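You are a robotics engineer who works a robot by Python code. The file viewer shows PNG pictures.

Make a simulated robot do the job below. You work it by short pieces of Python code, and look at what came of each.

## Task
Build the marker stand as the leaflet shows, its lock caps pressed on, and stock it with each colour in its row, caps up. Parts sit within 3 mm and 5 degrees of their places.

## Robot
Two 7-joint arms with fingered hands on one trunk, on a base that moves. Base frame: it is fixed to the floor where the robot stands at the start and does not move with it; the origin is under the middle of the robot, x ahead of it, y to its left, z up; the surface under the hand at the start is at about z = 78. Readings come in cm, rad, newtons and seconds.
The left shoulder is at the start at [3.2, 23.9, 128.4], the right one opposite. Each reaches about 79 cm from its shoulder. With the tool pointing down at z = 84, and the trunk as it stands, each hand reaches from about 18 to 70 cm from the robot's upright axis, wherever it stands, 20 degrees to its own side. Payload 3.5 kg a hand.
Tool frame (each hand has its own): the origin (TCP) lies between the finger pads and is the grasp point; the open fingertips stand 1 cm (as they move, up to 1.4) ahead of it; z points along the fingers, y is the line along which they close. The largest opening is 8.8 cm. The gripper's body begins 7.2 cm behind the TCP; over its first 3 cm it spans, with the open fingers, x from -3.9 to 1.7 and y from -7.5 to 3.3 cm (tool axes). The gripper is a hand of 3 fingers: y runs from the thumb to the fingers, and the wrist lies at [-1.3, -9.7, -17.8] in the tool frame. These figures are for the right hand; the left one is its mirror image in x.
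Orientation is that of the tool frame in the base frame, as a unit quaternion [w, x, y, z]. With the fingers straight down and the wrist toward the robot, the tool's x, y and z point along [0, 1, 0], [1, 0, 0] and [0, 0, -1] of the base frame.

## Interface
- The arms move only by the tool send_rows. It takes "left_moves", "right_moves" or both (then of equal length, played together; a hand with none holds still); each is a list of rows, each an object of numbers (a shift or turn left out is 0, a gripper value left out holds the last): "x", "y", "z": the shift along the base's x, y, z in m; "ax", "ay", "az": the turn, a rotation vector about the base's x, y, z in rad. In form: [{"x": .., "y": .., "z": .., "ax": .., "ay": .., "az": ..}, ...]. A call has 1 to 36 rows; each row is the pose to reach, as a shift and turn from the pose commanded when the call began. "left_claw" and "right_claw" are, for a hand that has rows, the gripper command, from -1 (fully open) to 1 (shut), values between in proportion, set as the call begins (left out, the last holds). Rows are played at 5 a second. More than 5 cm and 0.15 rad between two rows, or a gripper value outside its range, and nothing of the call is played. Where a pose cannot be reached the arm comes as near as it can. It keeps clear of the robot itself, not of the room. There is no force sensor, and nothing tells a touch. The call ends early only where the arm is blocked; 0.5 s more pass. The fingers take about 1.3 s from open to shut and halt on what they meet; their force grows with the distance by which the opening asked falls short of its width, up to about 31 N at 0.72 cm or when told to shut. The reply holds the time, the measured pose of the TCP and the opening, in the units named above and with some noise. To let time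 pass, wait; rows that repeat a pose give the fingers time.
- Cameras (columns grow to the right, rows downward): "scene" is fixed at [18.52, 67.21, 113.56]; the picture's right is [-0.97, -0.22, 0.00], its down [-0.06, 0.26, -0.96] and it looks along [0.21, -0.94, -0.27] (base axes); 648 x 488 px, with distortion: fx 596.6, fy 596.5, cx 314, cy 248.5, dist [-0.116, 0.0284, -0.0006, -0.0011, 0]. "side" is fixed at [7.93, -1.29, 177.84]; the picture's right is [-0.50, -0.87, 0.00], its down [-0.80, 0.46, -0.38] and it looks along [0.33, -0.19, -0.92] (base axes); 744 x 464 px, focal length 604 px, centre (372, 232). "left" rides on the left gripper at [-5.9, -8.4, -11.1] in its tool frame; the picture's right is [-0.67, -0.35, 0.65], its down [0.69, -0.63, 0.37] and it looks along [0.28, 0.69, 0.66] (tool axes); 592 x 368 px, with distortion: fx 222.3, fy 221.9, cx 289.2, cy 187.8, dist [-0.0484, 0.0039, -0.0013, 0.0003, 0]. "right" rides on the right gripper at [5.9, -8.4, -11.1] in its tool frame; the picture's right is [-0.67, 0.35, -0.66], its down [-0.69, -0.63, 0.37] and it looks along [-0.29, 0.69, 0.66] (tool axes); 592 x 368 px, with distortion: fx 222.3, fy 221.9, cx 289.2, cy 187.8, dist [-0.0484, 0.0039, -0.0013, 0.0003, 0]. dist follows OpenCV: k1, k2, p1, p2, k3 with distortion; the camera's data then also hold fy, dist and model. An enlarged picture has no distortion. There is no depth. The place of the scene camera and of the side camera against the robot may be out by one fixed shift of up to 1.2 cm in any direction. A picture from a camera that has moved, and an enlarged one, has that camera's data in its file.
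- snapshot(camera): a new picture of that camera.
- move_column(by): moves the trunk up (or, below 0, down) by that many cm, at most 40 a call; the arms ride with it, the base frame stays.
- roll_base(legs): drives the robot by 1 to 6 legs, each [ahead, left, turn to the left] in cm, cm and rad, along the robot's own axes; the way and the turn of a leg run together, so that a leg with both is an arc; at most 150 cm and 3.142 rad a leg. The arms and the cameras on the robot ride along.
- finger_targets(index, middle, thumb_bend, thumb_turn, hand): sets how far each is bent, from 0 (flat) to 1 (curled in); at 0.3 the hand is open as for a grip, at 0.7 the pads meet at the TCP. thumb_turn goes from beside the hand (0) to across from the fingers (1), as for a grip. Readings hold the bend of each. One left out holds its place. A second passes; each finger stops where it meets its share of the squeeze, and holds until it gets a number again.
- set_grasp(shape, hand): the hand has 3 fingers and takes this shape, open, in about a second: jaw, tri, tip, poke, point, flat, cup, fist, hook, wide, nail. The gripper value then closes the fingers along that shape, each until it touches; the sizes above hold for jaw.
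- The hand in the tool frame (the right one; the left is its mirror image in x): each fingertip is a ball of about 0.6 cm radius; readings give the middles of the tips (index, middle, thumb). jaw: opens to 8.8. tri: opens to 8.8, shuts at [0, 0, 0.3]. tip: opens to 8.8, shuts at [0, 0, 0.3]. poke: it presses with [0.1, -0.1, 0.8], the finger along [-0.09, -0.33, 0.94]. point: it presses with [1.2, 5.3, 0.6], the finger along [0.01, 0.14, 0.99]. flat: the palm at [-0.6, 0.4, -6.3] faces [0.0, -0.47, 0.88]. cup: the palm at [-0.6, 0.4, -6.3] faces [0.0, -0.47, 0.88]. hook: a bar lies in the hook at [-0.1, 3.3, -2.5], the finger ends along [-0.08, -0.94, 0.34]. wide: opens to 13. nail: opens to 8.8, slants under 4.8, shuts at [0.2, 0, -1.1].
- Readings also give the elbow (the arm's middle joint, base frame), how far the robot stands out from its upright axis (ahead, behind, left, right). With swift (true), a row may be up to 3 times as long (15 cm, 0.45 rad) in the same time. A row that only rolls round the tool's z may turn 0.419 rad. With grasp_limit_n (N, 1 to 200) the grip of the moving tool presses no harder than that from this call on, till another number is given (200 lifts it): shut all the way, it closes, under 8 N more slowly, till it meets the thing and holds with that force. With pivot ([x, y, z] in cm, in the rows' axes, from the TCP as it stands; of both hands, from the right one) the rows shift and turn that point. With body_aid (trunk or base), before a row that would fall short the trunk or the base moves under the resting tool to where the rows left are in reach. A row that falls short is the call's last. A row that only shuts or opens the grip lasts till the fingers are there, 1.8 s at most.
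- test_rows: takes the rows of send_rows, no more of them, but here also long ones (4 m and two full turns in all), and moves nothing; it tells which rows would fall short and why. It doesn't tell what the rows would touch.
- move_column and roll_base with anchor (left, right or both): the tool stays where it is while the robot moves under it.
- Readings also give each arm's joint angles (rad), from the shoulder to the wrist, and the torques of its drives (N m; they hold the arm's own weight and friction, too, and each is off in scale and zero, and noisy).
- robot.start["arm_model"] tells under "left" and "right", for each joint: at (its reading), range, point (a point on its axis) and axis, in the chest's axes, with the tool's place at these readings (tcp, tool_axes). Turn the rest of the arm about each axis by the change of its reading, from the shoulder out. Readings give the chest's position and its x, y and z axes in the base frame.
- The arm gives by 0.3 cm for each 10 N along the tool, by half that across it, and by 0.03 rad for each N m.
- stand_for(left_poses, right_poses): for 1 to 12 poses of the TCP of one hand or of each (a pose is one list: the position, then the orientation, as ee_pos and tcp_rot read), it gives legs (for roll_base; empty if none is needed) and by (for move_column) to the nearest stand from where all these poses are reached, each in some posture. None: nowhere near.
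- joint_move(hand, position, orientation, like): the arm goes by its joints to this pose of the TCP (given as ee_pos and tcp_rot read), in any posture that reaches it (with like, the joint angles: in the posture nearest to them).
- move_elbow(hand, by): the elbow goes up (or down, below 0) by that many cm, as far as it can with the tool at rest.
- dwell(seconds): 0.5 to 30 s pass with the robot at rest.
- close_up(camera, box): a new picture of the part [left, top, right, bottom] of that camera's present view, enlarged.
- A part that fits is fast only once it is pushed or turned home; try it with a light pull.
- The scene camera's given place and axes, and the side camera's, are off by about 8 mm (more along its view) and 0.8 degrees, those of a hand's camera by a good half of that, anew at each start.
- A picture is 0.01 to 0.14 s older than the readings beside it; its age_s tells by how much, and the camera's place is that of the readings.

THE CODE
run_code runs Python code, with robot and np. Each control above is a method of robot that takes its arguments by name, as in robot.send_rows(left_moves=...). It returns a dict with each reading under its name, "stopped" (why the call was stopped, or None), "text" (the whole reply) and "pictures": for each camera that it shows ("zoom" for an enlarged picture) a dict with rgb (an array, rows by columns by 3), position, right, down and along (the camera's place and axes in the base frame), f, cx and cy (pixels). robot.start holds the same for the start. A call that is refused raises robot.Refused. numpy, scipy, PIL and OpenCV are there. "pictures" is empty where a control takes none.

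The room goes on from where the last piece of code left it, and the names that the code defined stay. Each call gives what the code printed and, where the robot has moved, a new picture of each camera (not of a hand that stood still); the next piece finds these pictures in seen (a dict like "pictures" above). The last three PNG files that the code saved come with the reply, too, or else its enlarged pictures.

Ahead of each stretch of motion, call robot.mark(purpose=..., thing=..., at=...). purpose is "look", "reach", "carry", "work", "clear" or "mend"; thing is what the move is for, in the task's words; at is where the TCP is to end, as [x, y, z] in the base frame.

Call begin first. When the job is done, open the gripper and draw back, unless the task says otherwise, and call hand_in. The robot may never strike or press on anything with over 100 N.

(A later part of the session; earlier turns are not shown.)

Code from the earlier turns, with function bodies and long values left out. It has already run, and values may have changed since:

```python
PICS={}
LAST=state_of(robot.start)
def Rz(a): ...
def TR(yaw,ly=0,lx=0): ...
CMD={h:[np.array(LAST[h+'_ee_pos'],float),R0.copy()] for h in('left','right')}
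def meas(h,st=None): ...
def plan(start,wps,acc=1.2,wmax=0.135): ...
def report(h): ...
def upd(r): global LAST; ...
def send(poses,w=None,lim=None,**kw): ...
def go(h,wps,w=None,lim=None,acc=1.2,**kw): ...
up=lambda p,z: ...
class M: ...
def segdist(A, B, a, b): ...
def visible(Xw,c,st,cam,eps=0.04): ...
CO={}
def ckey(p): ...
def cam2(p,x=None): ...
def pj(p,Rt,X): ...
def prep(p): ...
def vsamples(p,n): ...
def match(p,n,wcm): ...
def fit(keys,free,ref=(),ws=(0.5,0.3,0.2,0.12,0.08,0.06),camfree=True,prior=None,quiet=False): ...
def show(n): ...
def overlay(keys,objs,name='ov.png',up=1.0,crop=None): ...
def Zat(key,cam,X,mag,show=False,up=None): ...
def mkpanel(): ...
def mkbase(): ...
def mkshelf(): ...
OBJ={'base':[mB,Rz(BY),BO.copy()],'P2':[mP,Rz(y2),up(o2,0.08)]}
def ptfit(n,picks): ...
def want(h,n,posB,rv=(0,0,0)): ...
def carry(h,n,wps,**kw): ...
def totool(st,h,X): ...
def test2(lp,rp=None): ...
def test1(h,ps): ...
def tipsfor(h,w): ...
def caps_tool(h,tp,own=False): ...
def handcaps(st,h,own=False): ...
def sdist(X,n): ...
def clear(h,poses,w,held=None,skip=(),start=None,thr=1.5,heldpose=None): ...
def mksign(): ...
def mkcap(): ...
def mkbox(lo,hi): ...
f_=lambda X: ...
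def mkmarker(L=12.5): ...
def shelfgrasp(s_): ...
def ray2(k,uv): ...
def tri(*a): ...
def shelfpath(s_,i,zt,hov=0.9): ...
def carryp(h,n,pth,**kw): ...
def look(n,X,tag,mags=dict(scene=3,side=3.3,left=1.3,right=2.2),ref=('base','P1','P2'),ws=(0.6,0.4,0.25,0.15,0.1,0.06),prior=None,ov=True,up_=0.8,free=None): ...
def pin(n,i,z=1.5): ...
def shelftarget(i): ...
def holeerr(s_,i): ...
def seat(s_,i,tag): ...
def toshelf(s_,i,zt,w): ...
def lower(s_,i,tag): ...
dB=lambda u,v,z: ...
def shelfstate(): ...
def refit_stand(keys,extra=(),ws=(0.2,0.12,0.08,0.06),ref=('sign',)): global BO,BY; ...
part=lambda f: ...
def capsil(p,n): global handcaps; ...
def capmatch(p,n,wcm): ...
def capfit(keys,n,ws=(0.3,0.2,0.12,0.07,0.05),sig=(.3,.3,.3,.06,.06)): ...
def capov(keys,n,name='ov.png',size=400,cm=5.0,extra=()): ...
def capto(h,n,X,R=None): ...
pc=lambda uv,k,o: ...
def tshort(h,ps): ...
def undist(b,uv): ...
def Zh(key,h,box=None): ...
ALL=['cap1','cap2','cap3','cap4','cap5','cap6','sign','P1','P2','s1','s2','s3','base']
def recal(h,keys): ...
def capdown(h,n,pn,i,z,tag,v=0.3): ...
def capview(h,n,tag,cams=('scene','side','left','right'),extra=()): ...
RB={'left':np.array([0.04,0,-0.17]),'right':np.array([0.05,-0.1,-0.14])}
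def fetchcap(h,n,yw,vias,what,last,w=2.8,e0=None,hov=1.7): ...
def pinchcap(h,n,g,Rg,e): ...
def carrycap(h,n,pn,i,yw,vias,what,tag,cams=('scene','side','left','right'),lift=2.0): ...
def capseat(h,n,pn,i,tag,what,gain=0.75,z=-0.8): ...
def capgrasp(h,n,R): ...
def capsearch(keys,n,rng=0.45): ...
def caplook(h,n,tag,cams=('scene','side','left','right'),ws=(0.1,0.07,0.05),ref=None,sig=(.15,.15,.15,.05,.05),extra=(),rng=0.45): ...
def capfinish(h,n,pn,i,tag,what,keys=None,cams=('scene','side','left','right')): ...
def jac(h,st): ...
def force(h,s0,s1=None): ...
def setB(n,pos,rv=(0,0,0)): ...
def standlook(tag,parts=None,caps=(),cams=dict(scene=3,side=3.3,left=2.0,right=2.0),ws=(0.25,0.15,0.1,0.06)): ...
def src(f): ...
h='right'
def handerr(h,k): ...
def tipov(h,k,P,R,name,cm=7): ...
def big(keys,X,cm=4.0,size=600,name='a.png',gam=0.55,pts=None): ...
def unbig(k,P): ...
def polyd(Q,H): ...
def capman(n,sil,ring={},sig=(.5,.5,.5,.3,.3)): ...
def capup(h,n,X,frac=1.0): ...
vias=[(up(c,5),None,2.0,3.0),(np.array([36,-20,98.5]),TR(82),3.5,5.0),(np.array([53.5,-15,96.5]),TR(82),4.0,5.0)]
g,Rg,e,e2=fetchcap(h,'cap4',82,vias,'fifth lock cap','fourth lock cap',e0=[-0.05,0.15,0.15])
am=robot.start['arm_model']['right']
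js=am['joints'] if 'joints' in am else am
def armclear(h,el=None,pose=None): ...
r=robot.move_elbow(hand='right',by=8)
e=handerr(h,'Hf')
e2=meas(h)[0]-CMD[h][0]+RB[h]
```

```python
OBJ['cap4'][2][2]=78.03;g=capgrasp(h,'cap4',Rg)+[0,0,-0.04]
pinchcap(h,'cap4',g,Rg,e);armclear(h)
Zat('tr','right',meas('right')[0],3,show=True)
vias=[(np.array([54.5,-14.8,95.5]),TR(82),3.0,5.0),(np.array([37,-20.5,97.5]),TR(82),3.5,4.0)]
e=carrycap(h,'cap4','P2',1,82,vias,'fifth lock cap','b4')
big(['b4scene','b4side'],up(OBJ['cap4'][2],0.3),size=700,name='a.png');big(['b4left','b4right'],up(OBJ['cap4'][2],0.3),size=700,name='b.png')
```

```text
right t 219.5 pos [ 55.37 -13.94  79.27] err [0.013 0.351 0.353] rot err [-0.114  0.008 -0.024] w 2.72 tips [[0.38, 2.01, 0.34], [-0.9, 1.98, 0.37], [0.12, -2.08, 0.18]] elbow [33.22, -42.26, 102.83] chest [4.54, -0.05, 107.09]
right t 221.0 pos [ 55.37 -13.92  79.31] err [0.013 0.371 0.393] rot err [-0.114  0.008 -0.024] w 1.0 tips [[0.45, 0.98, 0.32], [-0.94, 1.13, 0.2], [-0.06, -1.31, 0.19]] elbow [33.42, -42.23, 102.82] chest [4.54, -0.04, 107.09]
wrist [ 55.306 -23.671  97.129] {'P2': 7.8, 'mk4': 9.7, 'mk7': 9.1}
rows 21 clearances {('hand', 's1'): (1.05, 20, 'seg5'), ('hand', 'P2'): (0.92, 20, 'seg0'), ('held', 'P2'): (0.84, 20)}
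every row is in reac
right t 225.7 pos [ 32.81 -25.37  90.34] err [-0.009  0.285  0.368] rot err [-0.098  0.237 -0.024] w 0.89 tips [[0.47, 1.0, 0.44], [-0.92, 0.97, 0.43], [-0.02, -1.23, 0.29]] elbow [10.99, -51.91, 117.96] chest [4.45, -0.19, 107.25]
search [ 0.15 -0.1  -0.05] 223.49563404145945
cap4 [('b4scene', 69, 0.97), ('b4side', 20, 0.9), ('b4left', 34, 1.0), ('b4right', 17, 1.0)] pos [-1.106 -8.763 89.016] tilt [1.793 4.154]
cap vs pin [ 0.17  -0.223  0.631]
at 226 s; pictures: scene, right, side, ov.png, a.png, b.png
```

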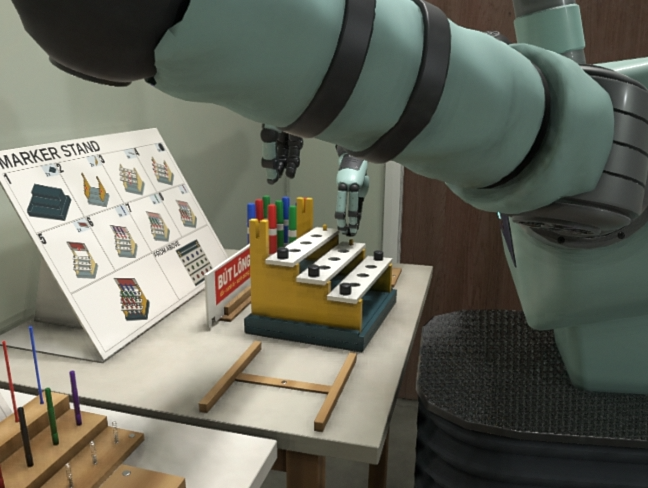

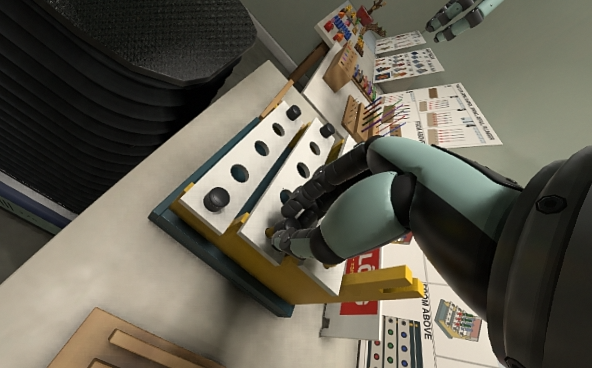

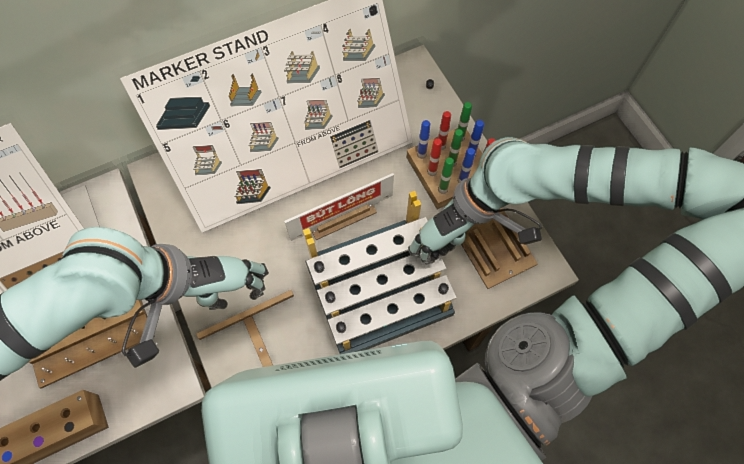

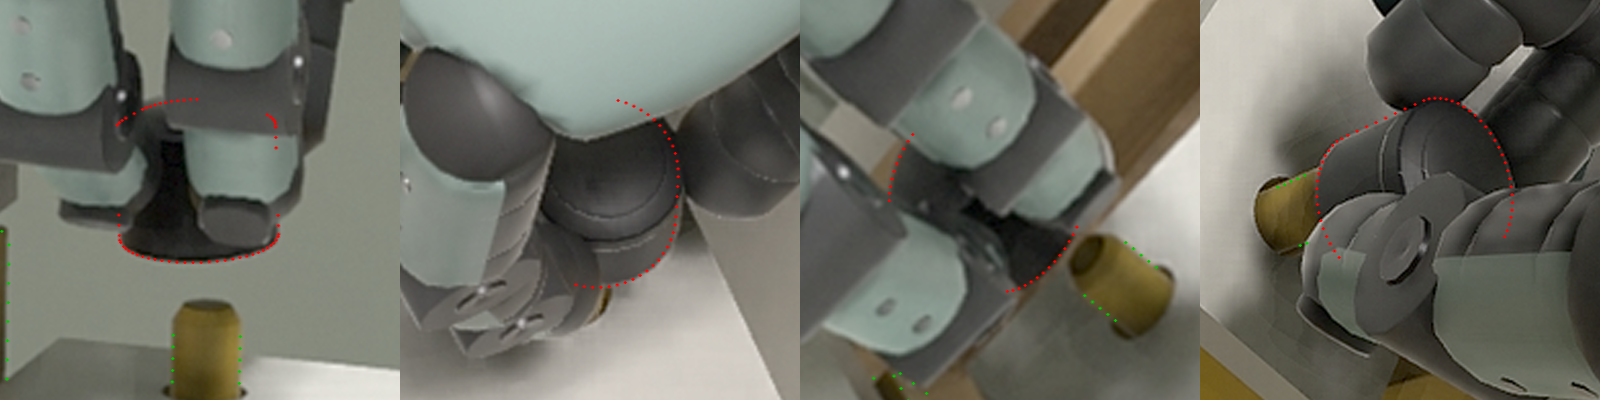

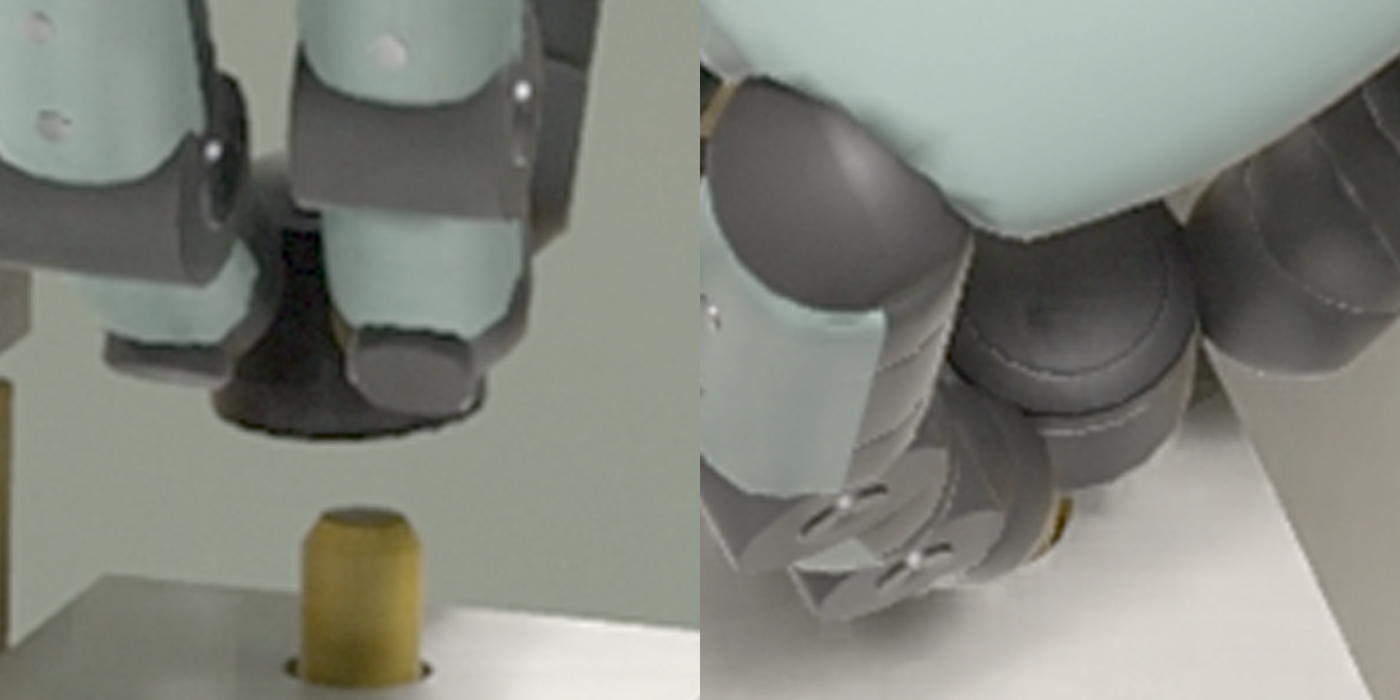

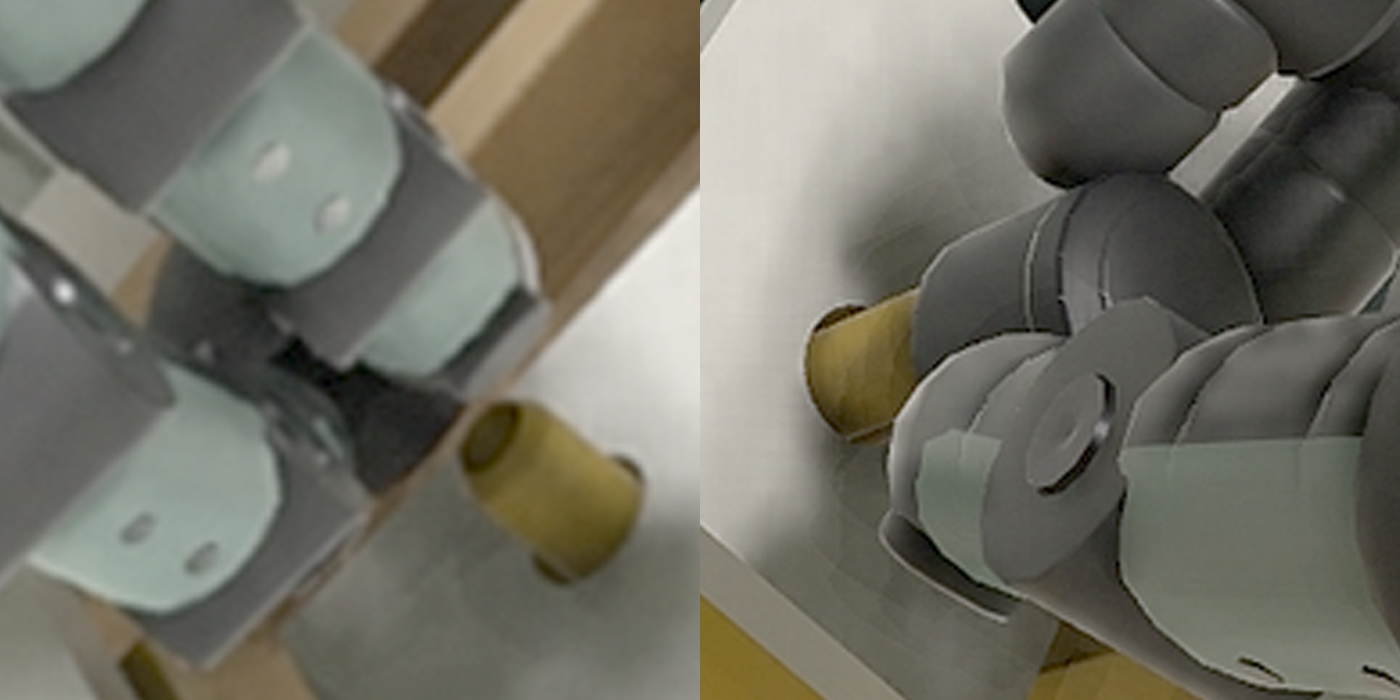

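```python
n='cap4';T=pin('P2',1)
capfit(['b4scene','b4side','b4left','b4right'],n,(0.1,0.07,0.05),(.15,.15,.15,.2,.2))
tg=capup(h,n,up(T,0.28),0.8)
clear(h,[tg,(up(tg[0],-1.05),tg[1])],1.4,skip=[n])
carry(h,n,[(tg[0],tg[1],0.3)])
ks=caplook(h,n,'b5',extra=['P2'],rng=0.15,sig=(.15,.15,.15,.1,.1));print('vs pin',(OBJ[n][2]-T)@Rz(BY))
```

```text
cap4 [('b4scene', 70, 0.96), ('b4side', 20, 0.9), ('b4left', 31, 1.0), ('b4right', 16, 1.0)] pos [-1.109 -8.771 89.019] tilt [2.133 4.753]
rows 2 clearances {('hand', 'P2'): (0.31, 1, 'seg5'), ('hand', 's1'): (1.05, 1, 'seg7'), ('hand', 's2'): (0.07, 1, 'seg10')}
right t 226.4 pos [ 32.68 -25.36  89.92] err [0.03  0.102 0.32 ] rot err [-0.226  0.148  0.082] w 0.89 tips [[0.47, 1.0, 0.44], [-0.92, 0.97, 0.43], [-0.02, -1.23, 0.29]] elbow [10.32, -51.98, 118.3] chest [4.44, -0.2, 107.25]
search [0.   0.15 0.  ] 218.89256157931317
cap4 [('b5scene', 65, 0.91), ('b5side', 20, 0.95), ('b5left', 23, 0.91), ('b5right', 25, 0.96)] pos [-1.25  -8.536 88.61 ] tilt [0.504 1.507]
vs pin [0.025 0.005 0.224]
at 226 s; pictures: scene, right, side, ov.png
```

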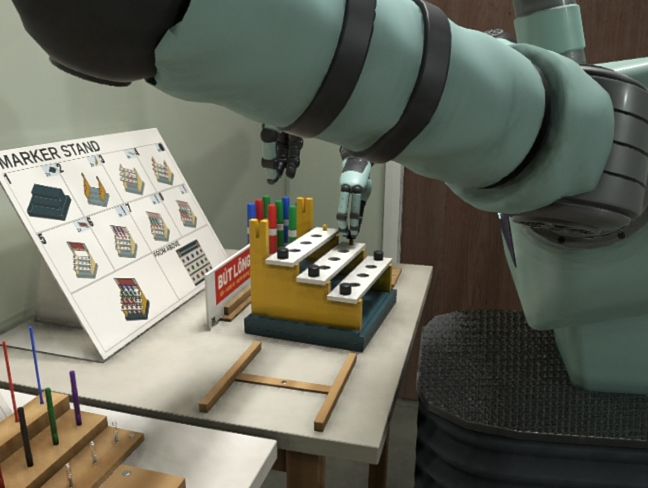

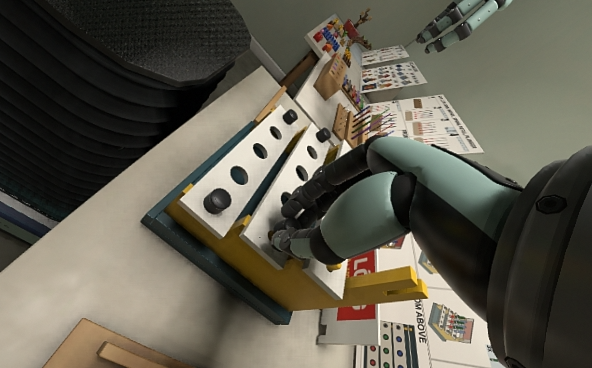

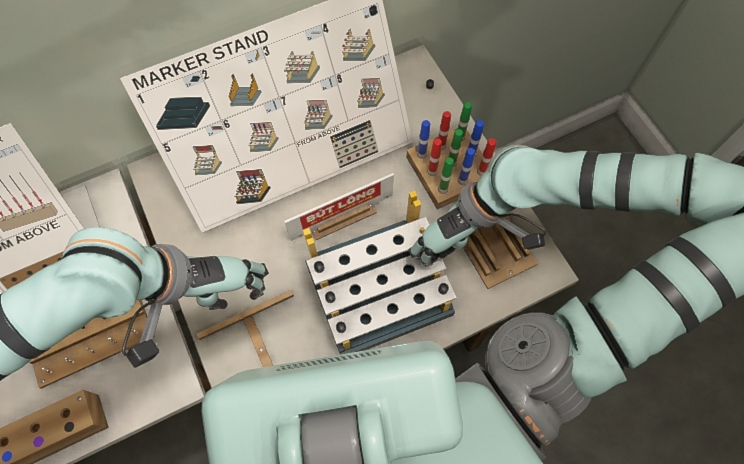

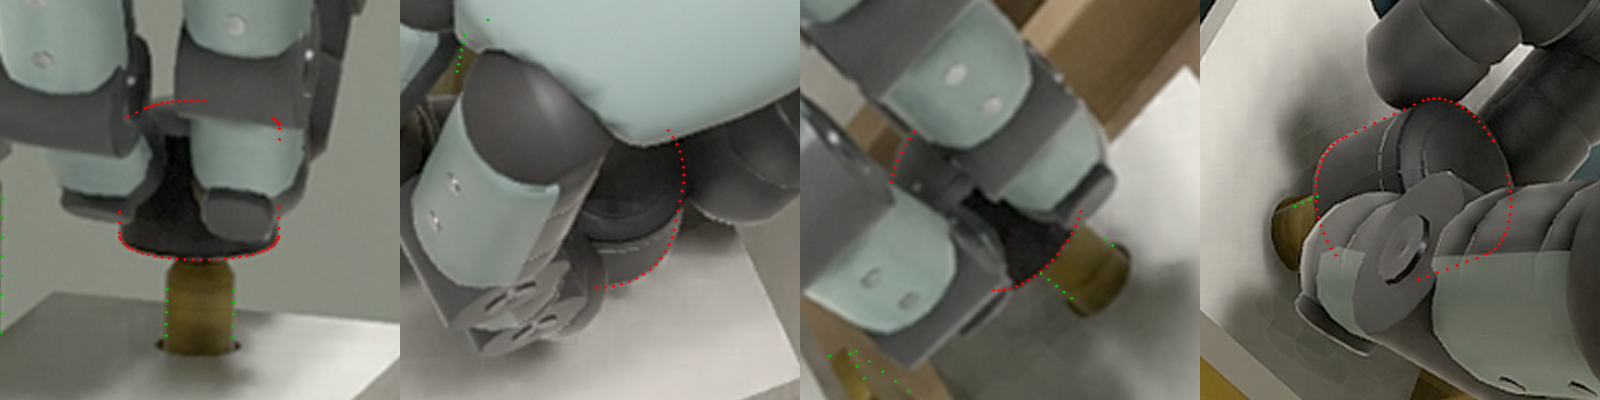

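```python
s0=LAST;capseat(h,n,'P2',1,'b6','fifth lock cap',z=-0.75);print(force(h,s0))
OBJ['cap4'][2][2]-=0.08;OBJ['cap6'][2][2]=78.03
c=CMD[h][0].copy();Rg=TR(-5);g=capgrasp(h,'cap6',Rg)
vias=[(up(c,5),None,2.0,3.0),(np.array([42,-33,99.5]),TR(60),3.5,5.0),(np.array([63,-45,98]),TR(0),4.0,5.0)]
pth=plan(CMD[h],vias+[(up(g,7),Rg,3.0)]);pth2=plan(pth[-1],[(g,Rg,2)])
clear(h,pth+pth2,2.8,skip=['table','cap4','cap6'],thr=3.5);tshort(h,pth+pth2)
```

```text
right t 227.7 pos [ 32.53 -25.22  89.06] err [-0.101  0.243  0.434] rot err [-0.12   0.026  0.08 ] w 0.89 tips [[0.47, 1.0, 0.44], [-0.92, 0.97, 0.43], [-0.02, -1.23, 0.29]] elbow [10.49, -52.17, 117.97] chest [4.46, -0.19, 107.25]
torques [4.03, 5.64, 5.33, -0.26, 0.18, 0.12, 0.01] [3.97, 6.21, 5.16, -0.99, 0.21, 0.23, -0.11]
[ 0.632 -1.767 -0.077]
rows 25 clearances {('hand', 'P2'): (0.99, 0, 'seg5'), ('hand', 's1'): (1.24, 0, 'seg5'), ('hand', 's2'): (0.63, 0, 'seg0'), ('hand', 's3'): (3.02, 0, 'seg0'), ('hand', 'cap5'): (3.29, 0, 'seg0'), ('hand', 'mk2'): (2.72, 24, 'seg16'), ('hand', 'mk3'): (2.24, 24, 'seg15')}
every row is in reac
at 228 s; pictures: scene, right, side, ov.png
```

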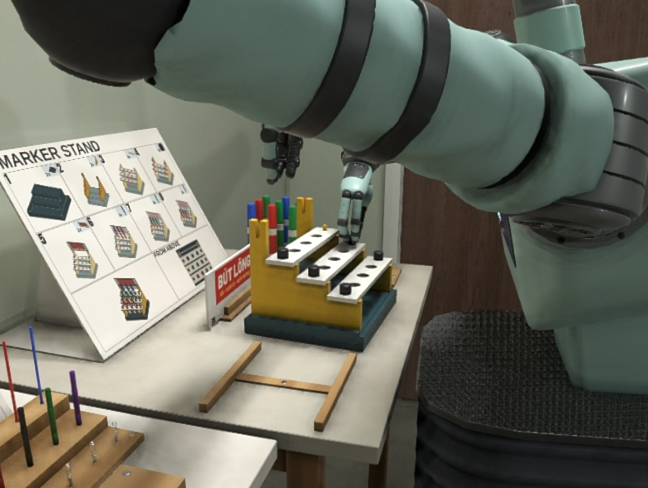

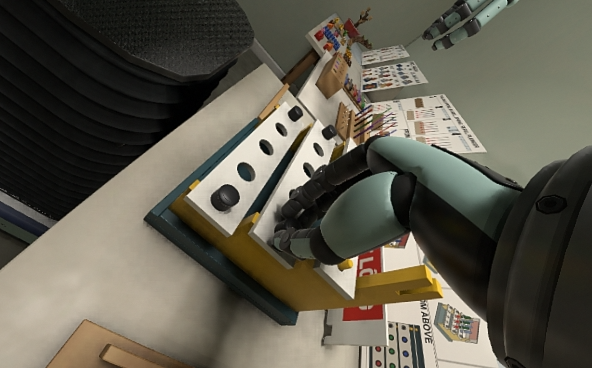

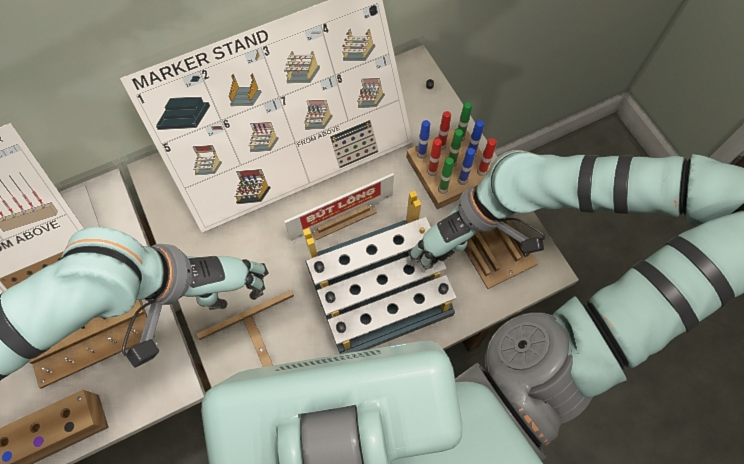

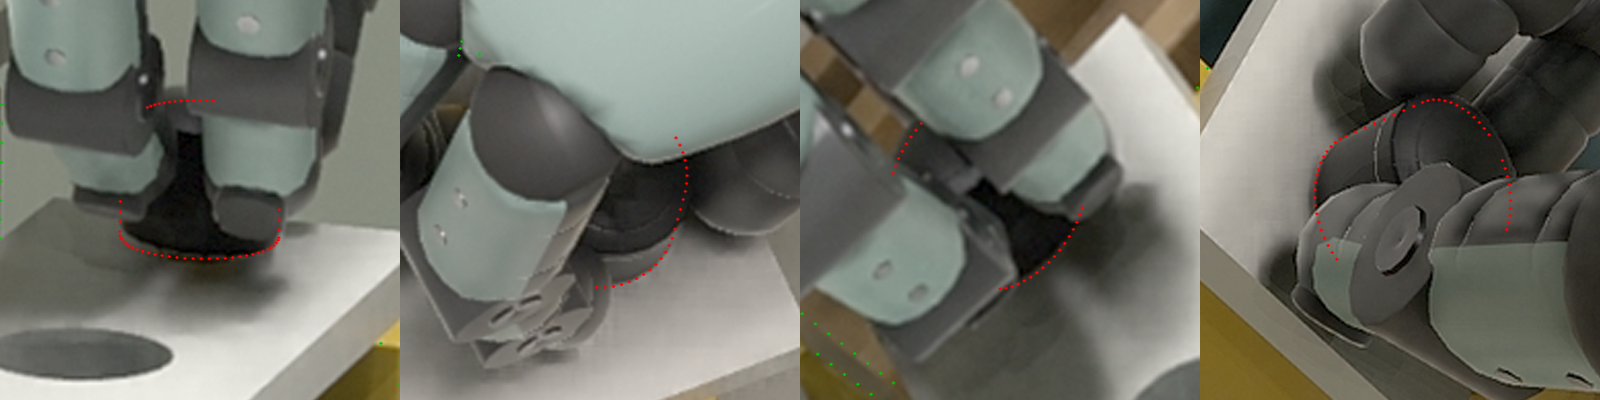

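```python
Rc=CMD[h][1];rel=[(up(c,0.02),Rc),(up(c,0.05),Rc)]
e0=np.array([0.05,0.25,0.2])
pth=plan(rel[-1],vias+[(up(g-e0,7),Rg,3.0)])
clear(h,pth[4:],2.8,start=pth[3],skip=['table','cap6'],thr=3.5)
robot.mark(purpose='clear',thing='fifth lock cap',at=[float(x) for x in up(c,3)]);send({h:rel},{h:2.8})
robot.mark(purpose='reach',thing='sixth lock cap',at=[float(x) for x in g]);send({h:pth})
armclear(h);print(LAST['right_joint angles'])
Zat('a','scene',[55,-45,94],3.5,show=True);Zat('b','side',[60,-45,85],3,show=True)
```

```text
rows 16 clearances {('hand', 'P2'): (1.47, 0, 'seg6')}
right t 229.3 pos [ 32.51 -25.22  89.06] err [-0.121  0.243  0.384] rot err [-0.12   0.026  0.08 ] w 2.54 tips [[0.45, 2.0, 0.39], [-0.97, 1.99, 0.38], [0.1, -2.04, 0.28]] elbow [10.49, -52.17, 117.97] chest [4.45, -0.19, 107.25]
right t 233.8 pos [ 66.81 -46.7   86.36] err [0.039 0.161 0.4  ] rot err [ 0.162 -0.007  0.38 ] w 2.57 tips [[0.45, 2.0, 0.39], [-0.97, 1.99, 0.38], [0.1, -2.04, 0.28]] elbow [28.06, -47.95, 108.18] chest [4.53, -0.15, 107.19]
wrist [ 57.035 -47.265 104.157] {}
[1.349, 1.347, -1.175, 1.182, 1.73, -0.949, 0.552]
at 234 s; pictures: scene, right, side, a.png, b.png
```

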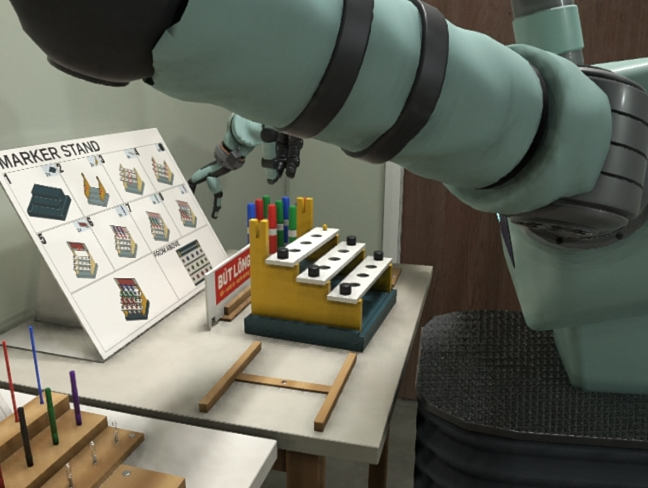

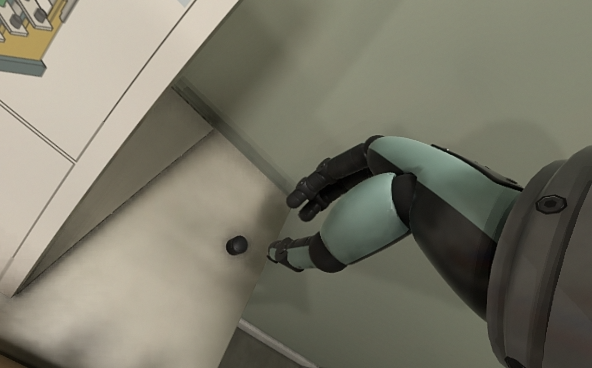

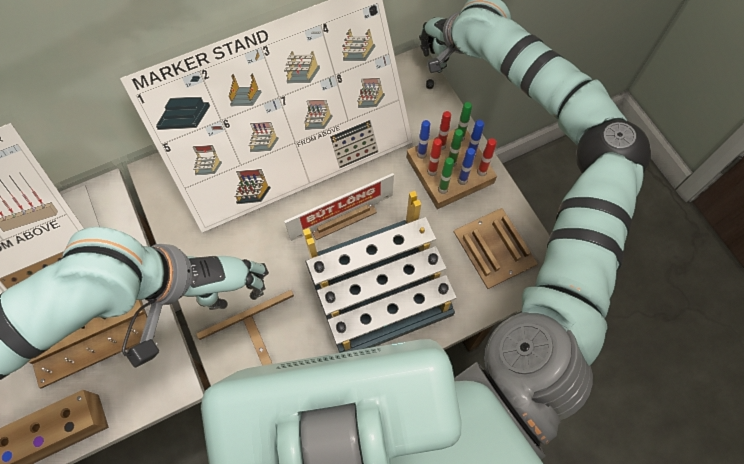

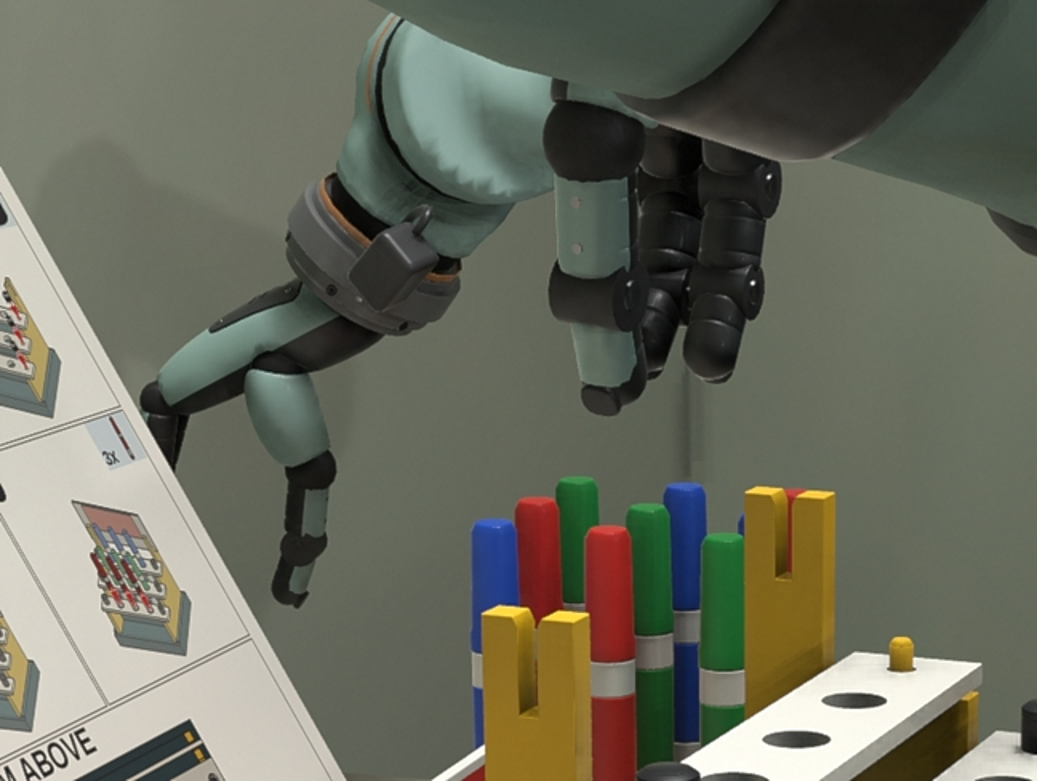

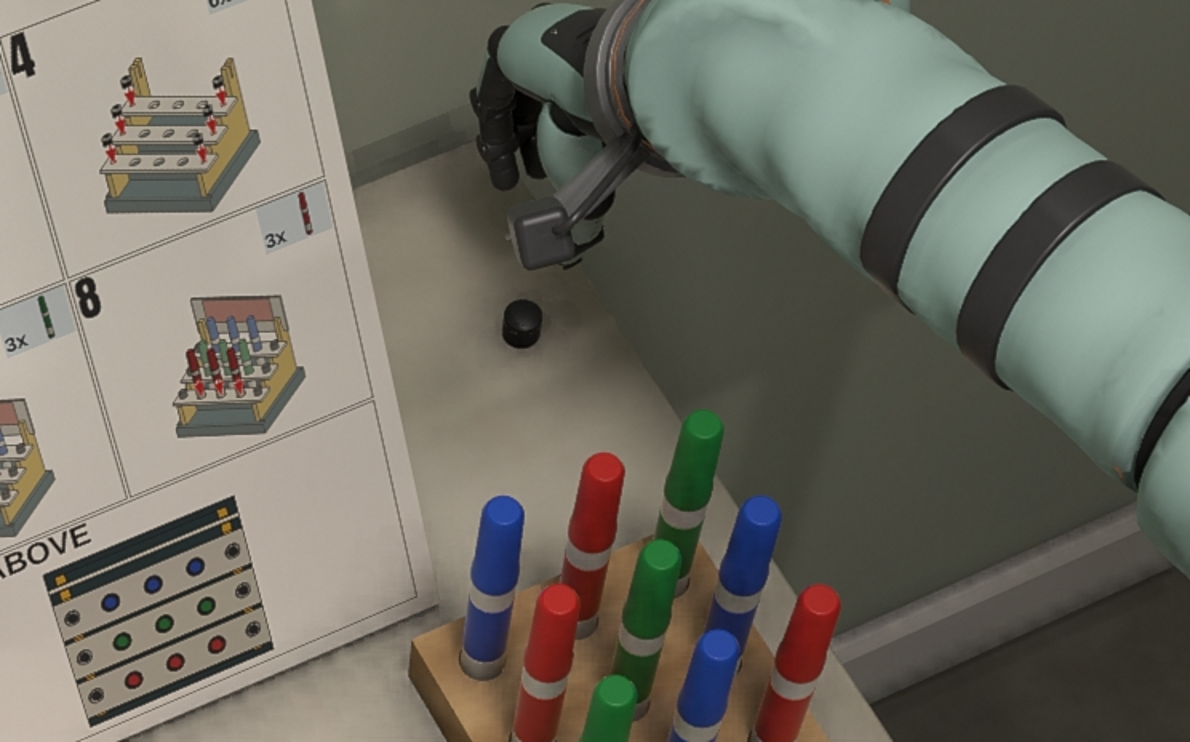

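```python
n='cap6'
Zat('c6d','side',up(OBJ[n][2],1),6);Zat('c6r','right',up(OBJ[n][2],1),6);CO[ckey(PICS['c6r'])]=np.array([0.03,-0.05,-0.18,0,0.002,0])
capfit(['c6d'],n,sig=(.3,.3,.005,.005,.005));p_side=OBJ[n][2].copy();capfit(['c6r'],n,sig=(.3,.3,.005,.005,.005));print(p_side,OBJ[n][2]);e=handerr(h,'c6r')
g=capgrasp(h,n,Rg)+[0,0,-0.04]
go(h,[(up(g-e,1.7),Rg,1.8)]);armclear(h)
Zat('c6r','right',up(OBJ[n][2],1),5);CO[ckey(PICS['c6r'])]=np.array([0.03,-0.05,-0.18,0,0.002,0])
capfit(['c6r'],n,sig=(.3,.3,.005,.005,.005));print(p_side,OBJ[n][2]);e=handerr(h,'c6r');capov(['c6r'],n,cm=8,size=700)
Zat('a','scene',[55,-45,94],4.5,show=True);Zat('b','side',[60,-45,85],3,show=True)
```

```text
cap6 [('c6d', 150, 1.0)] pos [ 35.383 -24.943  78.03 ] tilt [ 0.015 -0.   ]
cap6 [('c6r', 133, 0.99)] pos [ 35.435 -25.095  78.031] tilt [ 0.139 -0.039]
[ 66.95  -46.653  78.03 ] [ 66.98  -46.81   78.031]
hand error [0.12  0.126 0.37 ] reading error [0.039 0.161 0.4  ]
right t 235.1 pos [ 66.78 -46.63  80.81] err [-0.004  0.259  0.359] rot err [ 0.162 -0.007  0.38 ] w 2.57 tips [[0.45, 2.0, 0.39], [-0.97, 1.99, 0.38], [0.1, -2.04, 0.28]] elbow [28.69, -47.52, 105.1] chest [4.54, -0.15, 107.18]
wrist [ 57.005 -47.195  98.607] {'mk3': 8.5, 'mk6': 9.5}
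cap6 [('c6r', 100, 0.99)] pos [ 35.33  -25.01   78.031] tilt [ 0.138 -0.018]
[ 66.95  -46.653  78.03 ] [ 66.889 -46.712  78.031]
hand error [ 0.127  0.104 -0.082] reading error [-0.004  0.259  0.359]
at 235 s; pictures: scene, right, side, ov.png, a.png, b.png
```

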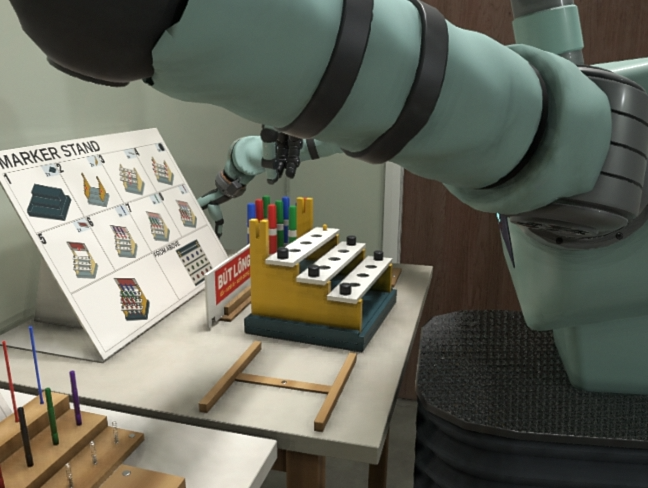

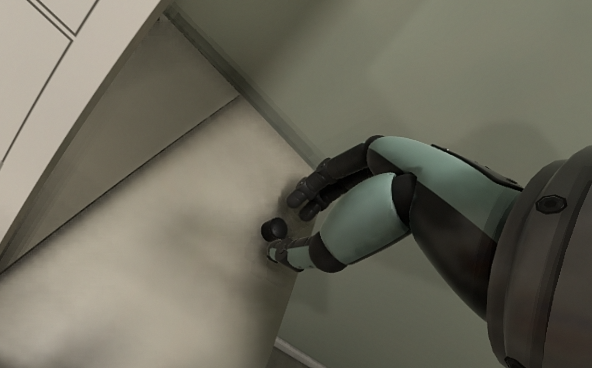

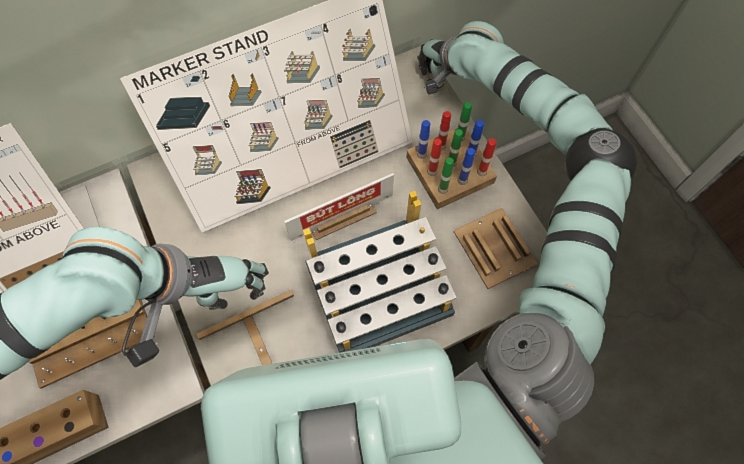

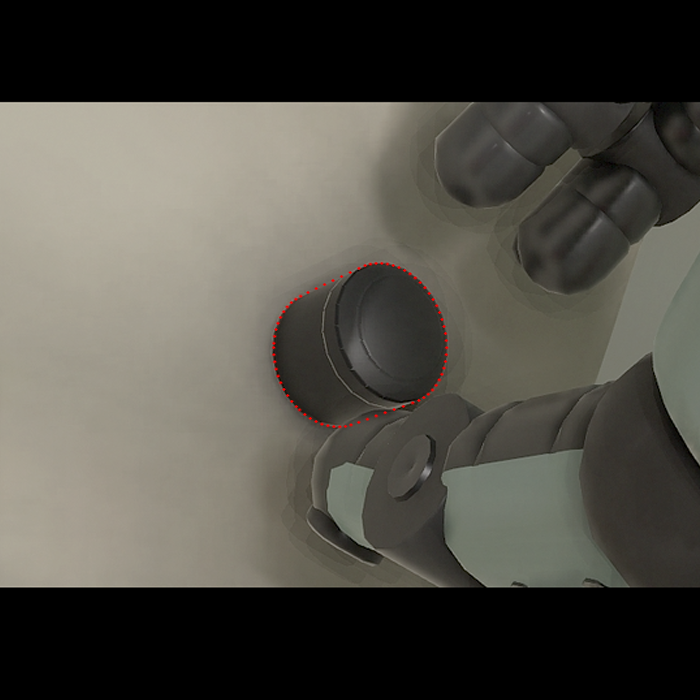

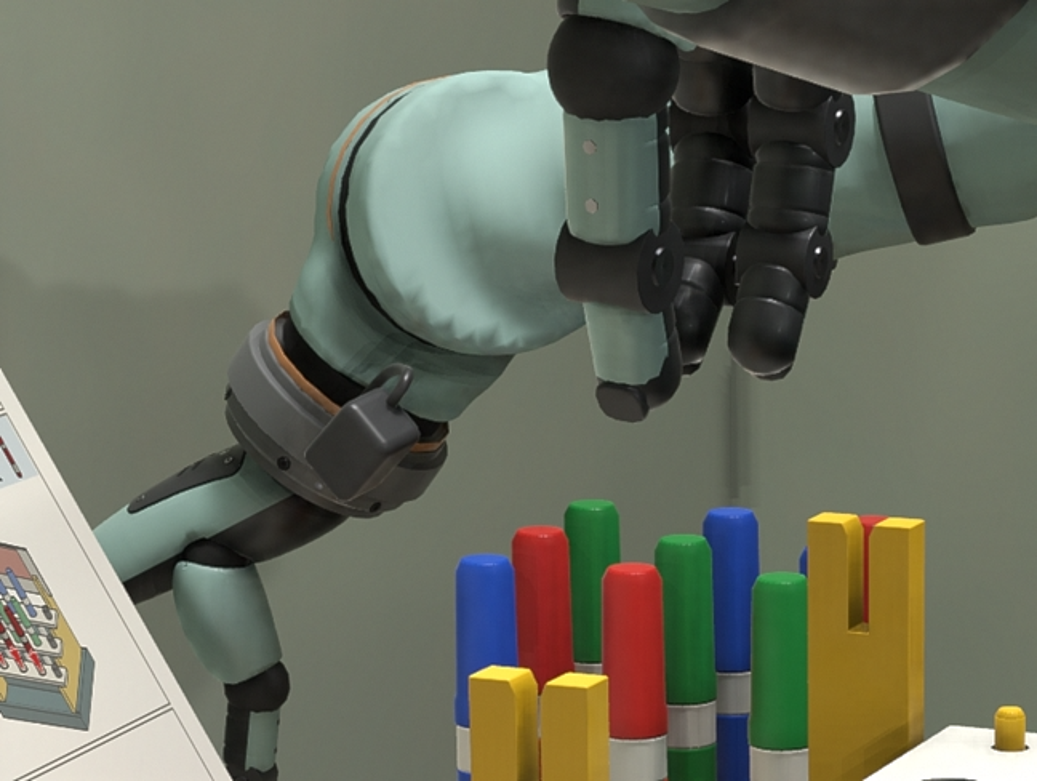

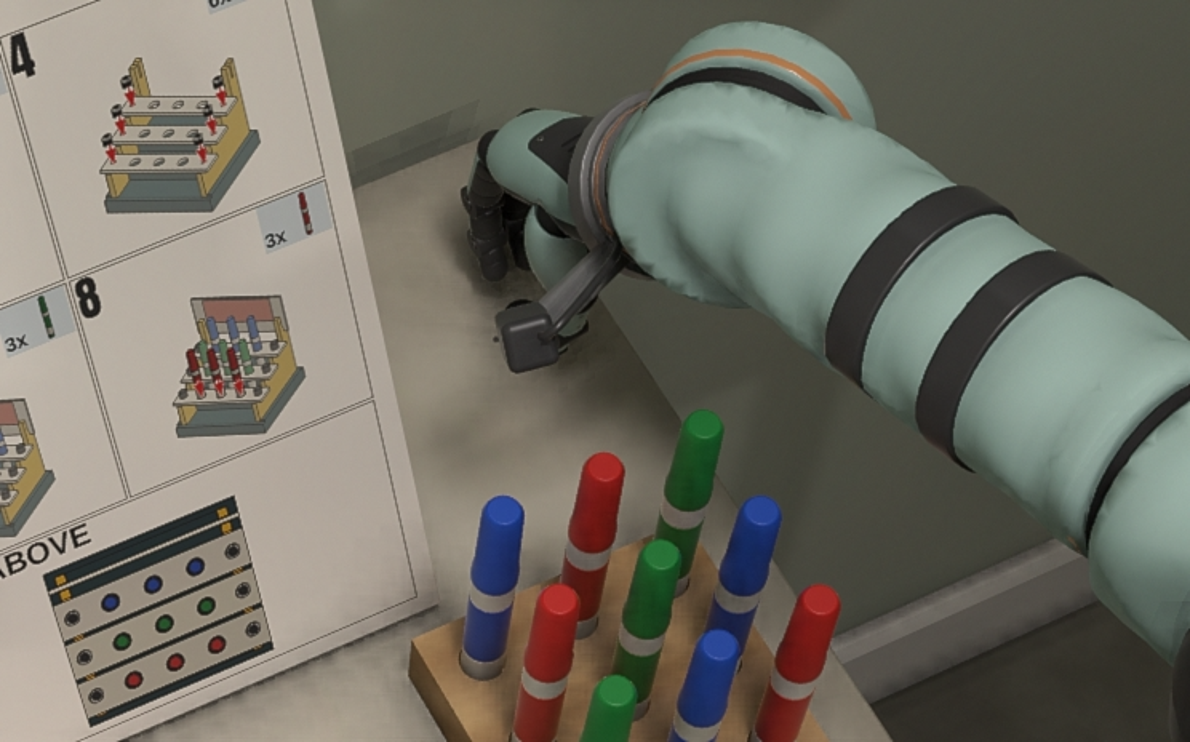

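```python
e=np.array([0.1,0.26,0.11]);k=ckey(PICS['c6r']);CO[k][:3]+=e-handerr(h,'c6r')
capfit(['c6r'],n,sig=(.3,.3,.005,.005,.005));print(p_side,OBJ[n][2])
g=capgrasp(h,n,Rg)+[0,0,-0.04]
pinchcap(h,n,g,Rg,e);armclear(h)
Zat('tr','right',meas('right')[0],3,show=True)
c=CMD[h][0].copy();Rp=TR(80);e1=capto(h,n,up(pin('P2',2),0.7),Rp)
vias=[(np.array([64.5,-46,97]),TR(-3),3.0,5.0),(np.array([47,-37,99]),TR(45),3.5,4.0),(np.array([37.5,-27.5,98]),TR(76),3.0,2.0)]
pth=plan(CMD[h],[(up(c,2),None,0.8,0.5)]+vias+[(up(e1[0],2.0),Rp,2.2,1.5),(e1[0],Rp,1.0)],acc=0.8)
clear(h,pth,1.6,held=n,skip=['table'],thr=3);tshort(h,pth)
```

```text
hand error [ 0.127  0.104 -0.082] reading error [-0.004  0.259  0.359]
cap6 [('c6r', 101, 1.0)] pos [ 35.427 -24.929  78.032] tilt [ 0.138 -0.007]
[ 66.95  -46.653  78.03 ] [ 66.996 -46.645  78.032]
right t 236.1 pos [ 66.67 -46.72  79.28] err [-0.149  0.138  0.268] rot err [ 0.162 -0.007  0.38 ] w 2.57 tips [[0.45, 2.0, 0.39], [-0.97, 1.99, 0.38], [0.1, -2.04, 0.28]] elbow [28.46, -47.36, 104.68] chest [4.54, -0.15, 107.18]
right t 237.4 pos [ 66.66 -46.73  79.29] err [-0.159  0.128  0.278] rot err [ 0.162 -0.007  0.38 ] w 1.28 tips [[0.45, 0.97, 0.29], [-0.91, 1.12, 0.32], [-0.03, -1.12, 0.27]] elbow [28.46, -47.36, 104.68] chest [4.54, -0.15, 107.18]
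wrist [ 56.885 -47.295  97.087] {'mk2': 9.4, 'mk3': 7.2, 'mk6': 8.3, 'mk9': 9.3}
rows 25 clearances {('hand', 'mk2'): (2.71, 0, 'seg16'), ('hand', 'mk3'): (2.36, 0, 'seg15'), ('hand', 'P2'): (0.5, 21, 'seg5'), ('held', 'P2'): (0.84, 24), ('hand', 's1'): (1.65, 24, 'seg5'), ('held', 's1'): (1.57, 24)}
every row is in reac
at 237 s; pictures: scene, right, side, tr.png
```

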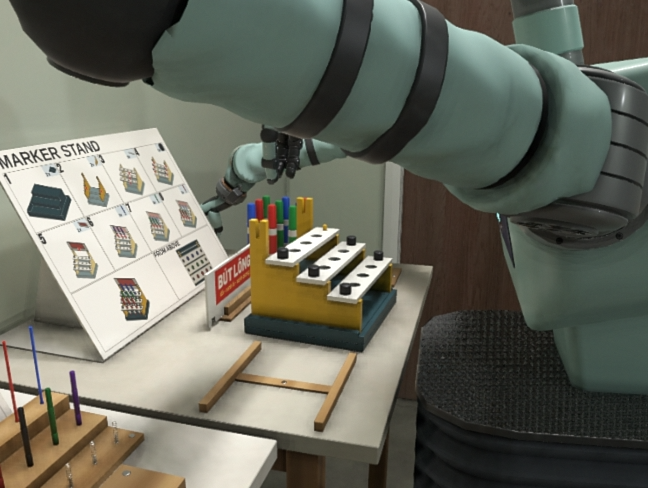

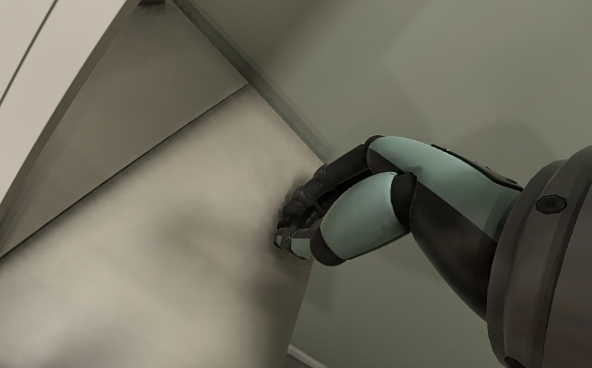

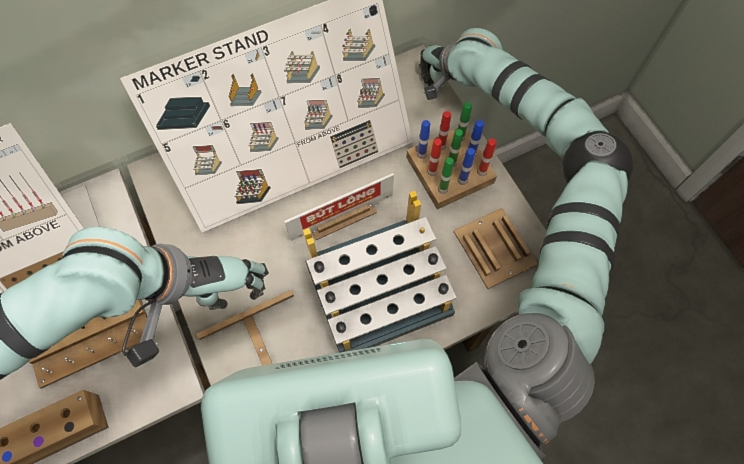

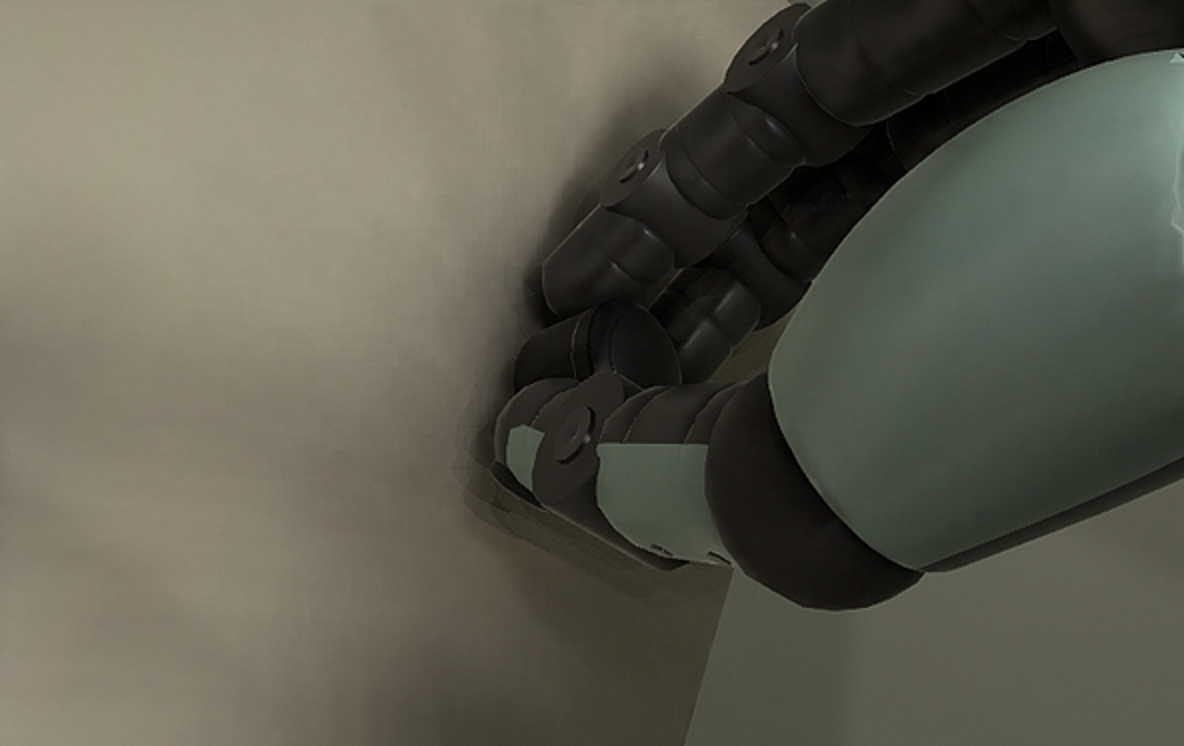

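```python
Rp=TR(88);T=pin('P2',2);e1=capto(h,n,up(T,0.7)+dB(-0.15,0,0),Rp)
vias=[(np.array([64.5,-46,97]),TR(-3),3.0,5.0),(np.array([46,-37,99]),TR(50),3.5,4.0),(np.array([36.0,-27.5,97.5]),TR(84),3.0,2.0)]
pth=plan(CMD[h],[(up(c,2),None,0.8,0.5)]+vias+[(up(e1[0],2.0)+dB(-0.6,0,0),Rp,2.0,1.5),(e1[0],Rp,1.0)],acc=0.8)
clear(h,pth,1.2,held=n,skip=['table'],thr=3);assert tshort(h,pth)
robot.mark(purpose='carry',thing='sixth lock cap',at=[float(x) for x in capto(h,n,pin('P2',2,0.6),Rp)[0]])
carryp(h,n,pth);caplook(h,n,'b7',extra=['P2'],sig=(.2,.2,.15,.12,.12));print('vs pin',(OBJ[n][2]-T)@Rz(BY))
big(['b7scene','b7side'],up(OBJ[n][2],0.3),size=700,name='a.png');big(['b7left','b7right'],up(OBJ[n][2],0.3),size=700,name='b.png')
```

```text
rows 26 clearances {('hand', 'mk2'): (2.71, 0, 'seg16'), ('hand', 'mk3'): (2.36, 0, 'seg15'), ('hand', 'P2'): (0.91, 25, 'seg5'), ('held', 'P2'): (0.77, 25), ('held', 's1'): (1.57, 25), ('hand', 's1'): (1.65, 25, 'seg5')}
every row is in reac
right t 243.0 pos [ 37.46 -25.78  92.27] err [-0.011  0.276  0.195] rot err [-0.225  0.233 -0.062] w 0.9 tips [[0.36, 1.05, 0.27], [-0.88, 1.08, 0.34], [0.0, -1.29, 0.32]] elbow [15.22, -52.19, 115.35] chest [4.48, -0.14, 107.15]
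search [ 0.25 -0.1   0.45] 208.76346167441864
cap6 [('b7scene', 36, 0.86), ('b7side', 26, 0.69), ('b7left', 41, 0.93), ('b7right', 10, 0.9)] pos [ 3.321 -8.568 91.537] tilt [ 3.696 -0.382]
vs pin [ 0.096 -0.039  1.143]
at 243 s; pictures: scene, right, side, ov.png, a.png, b.png
```

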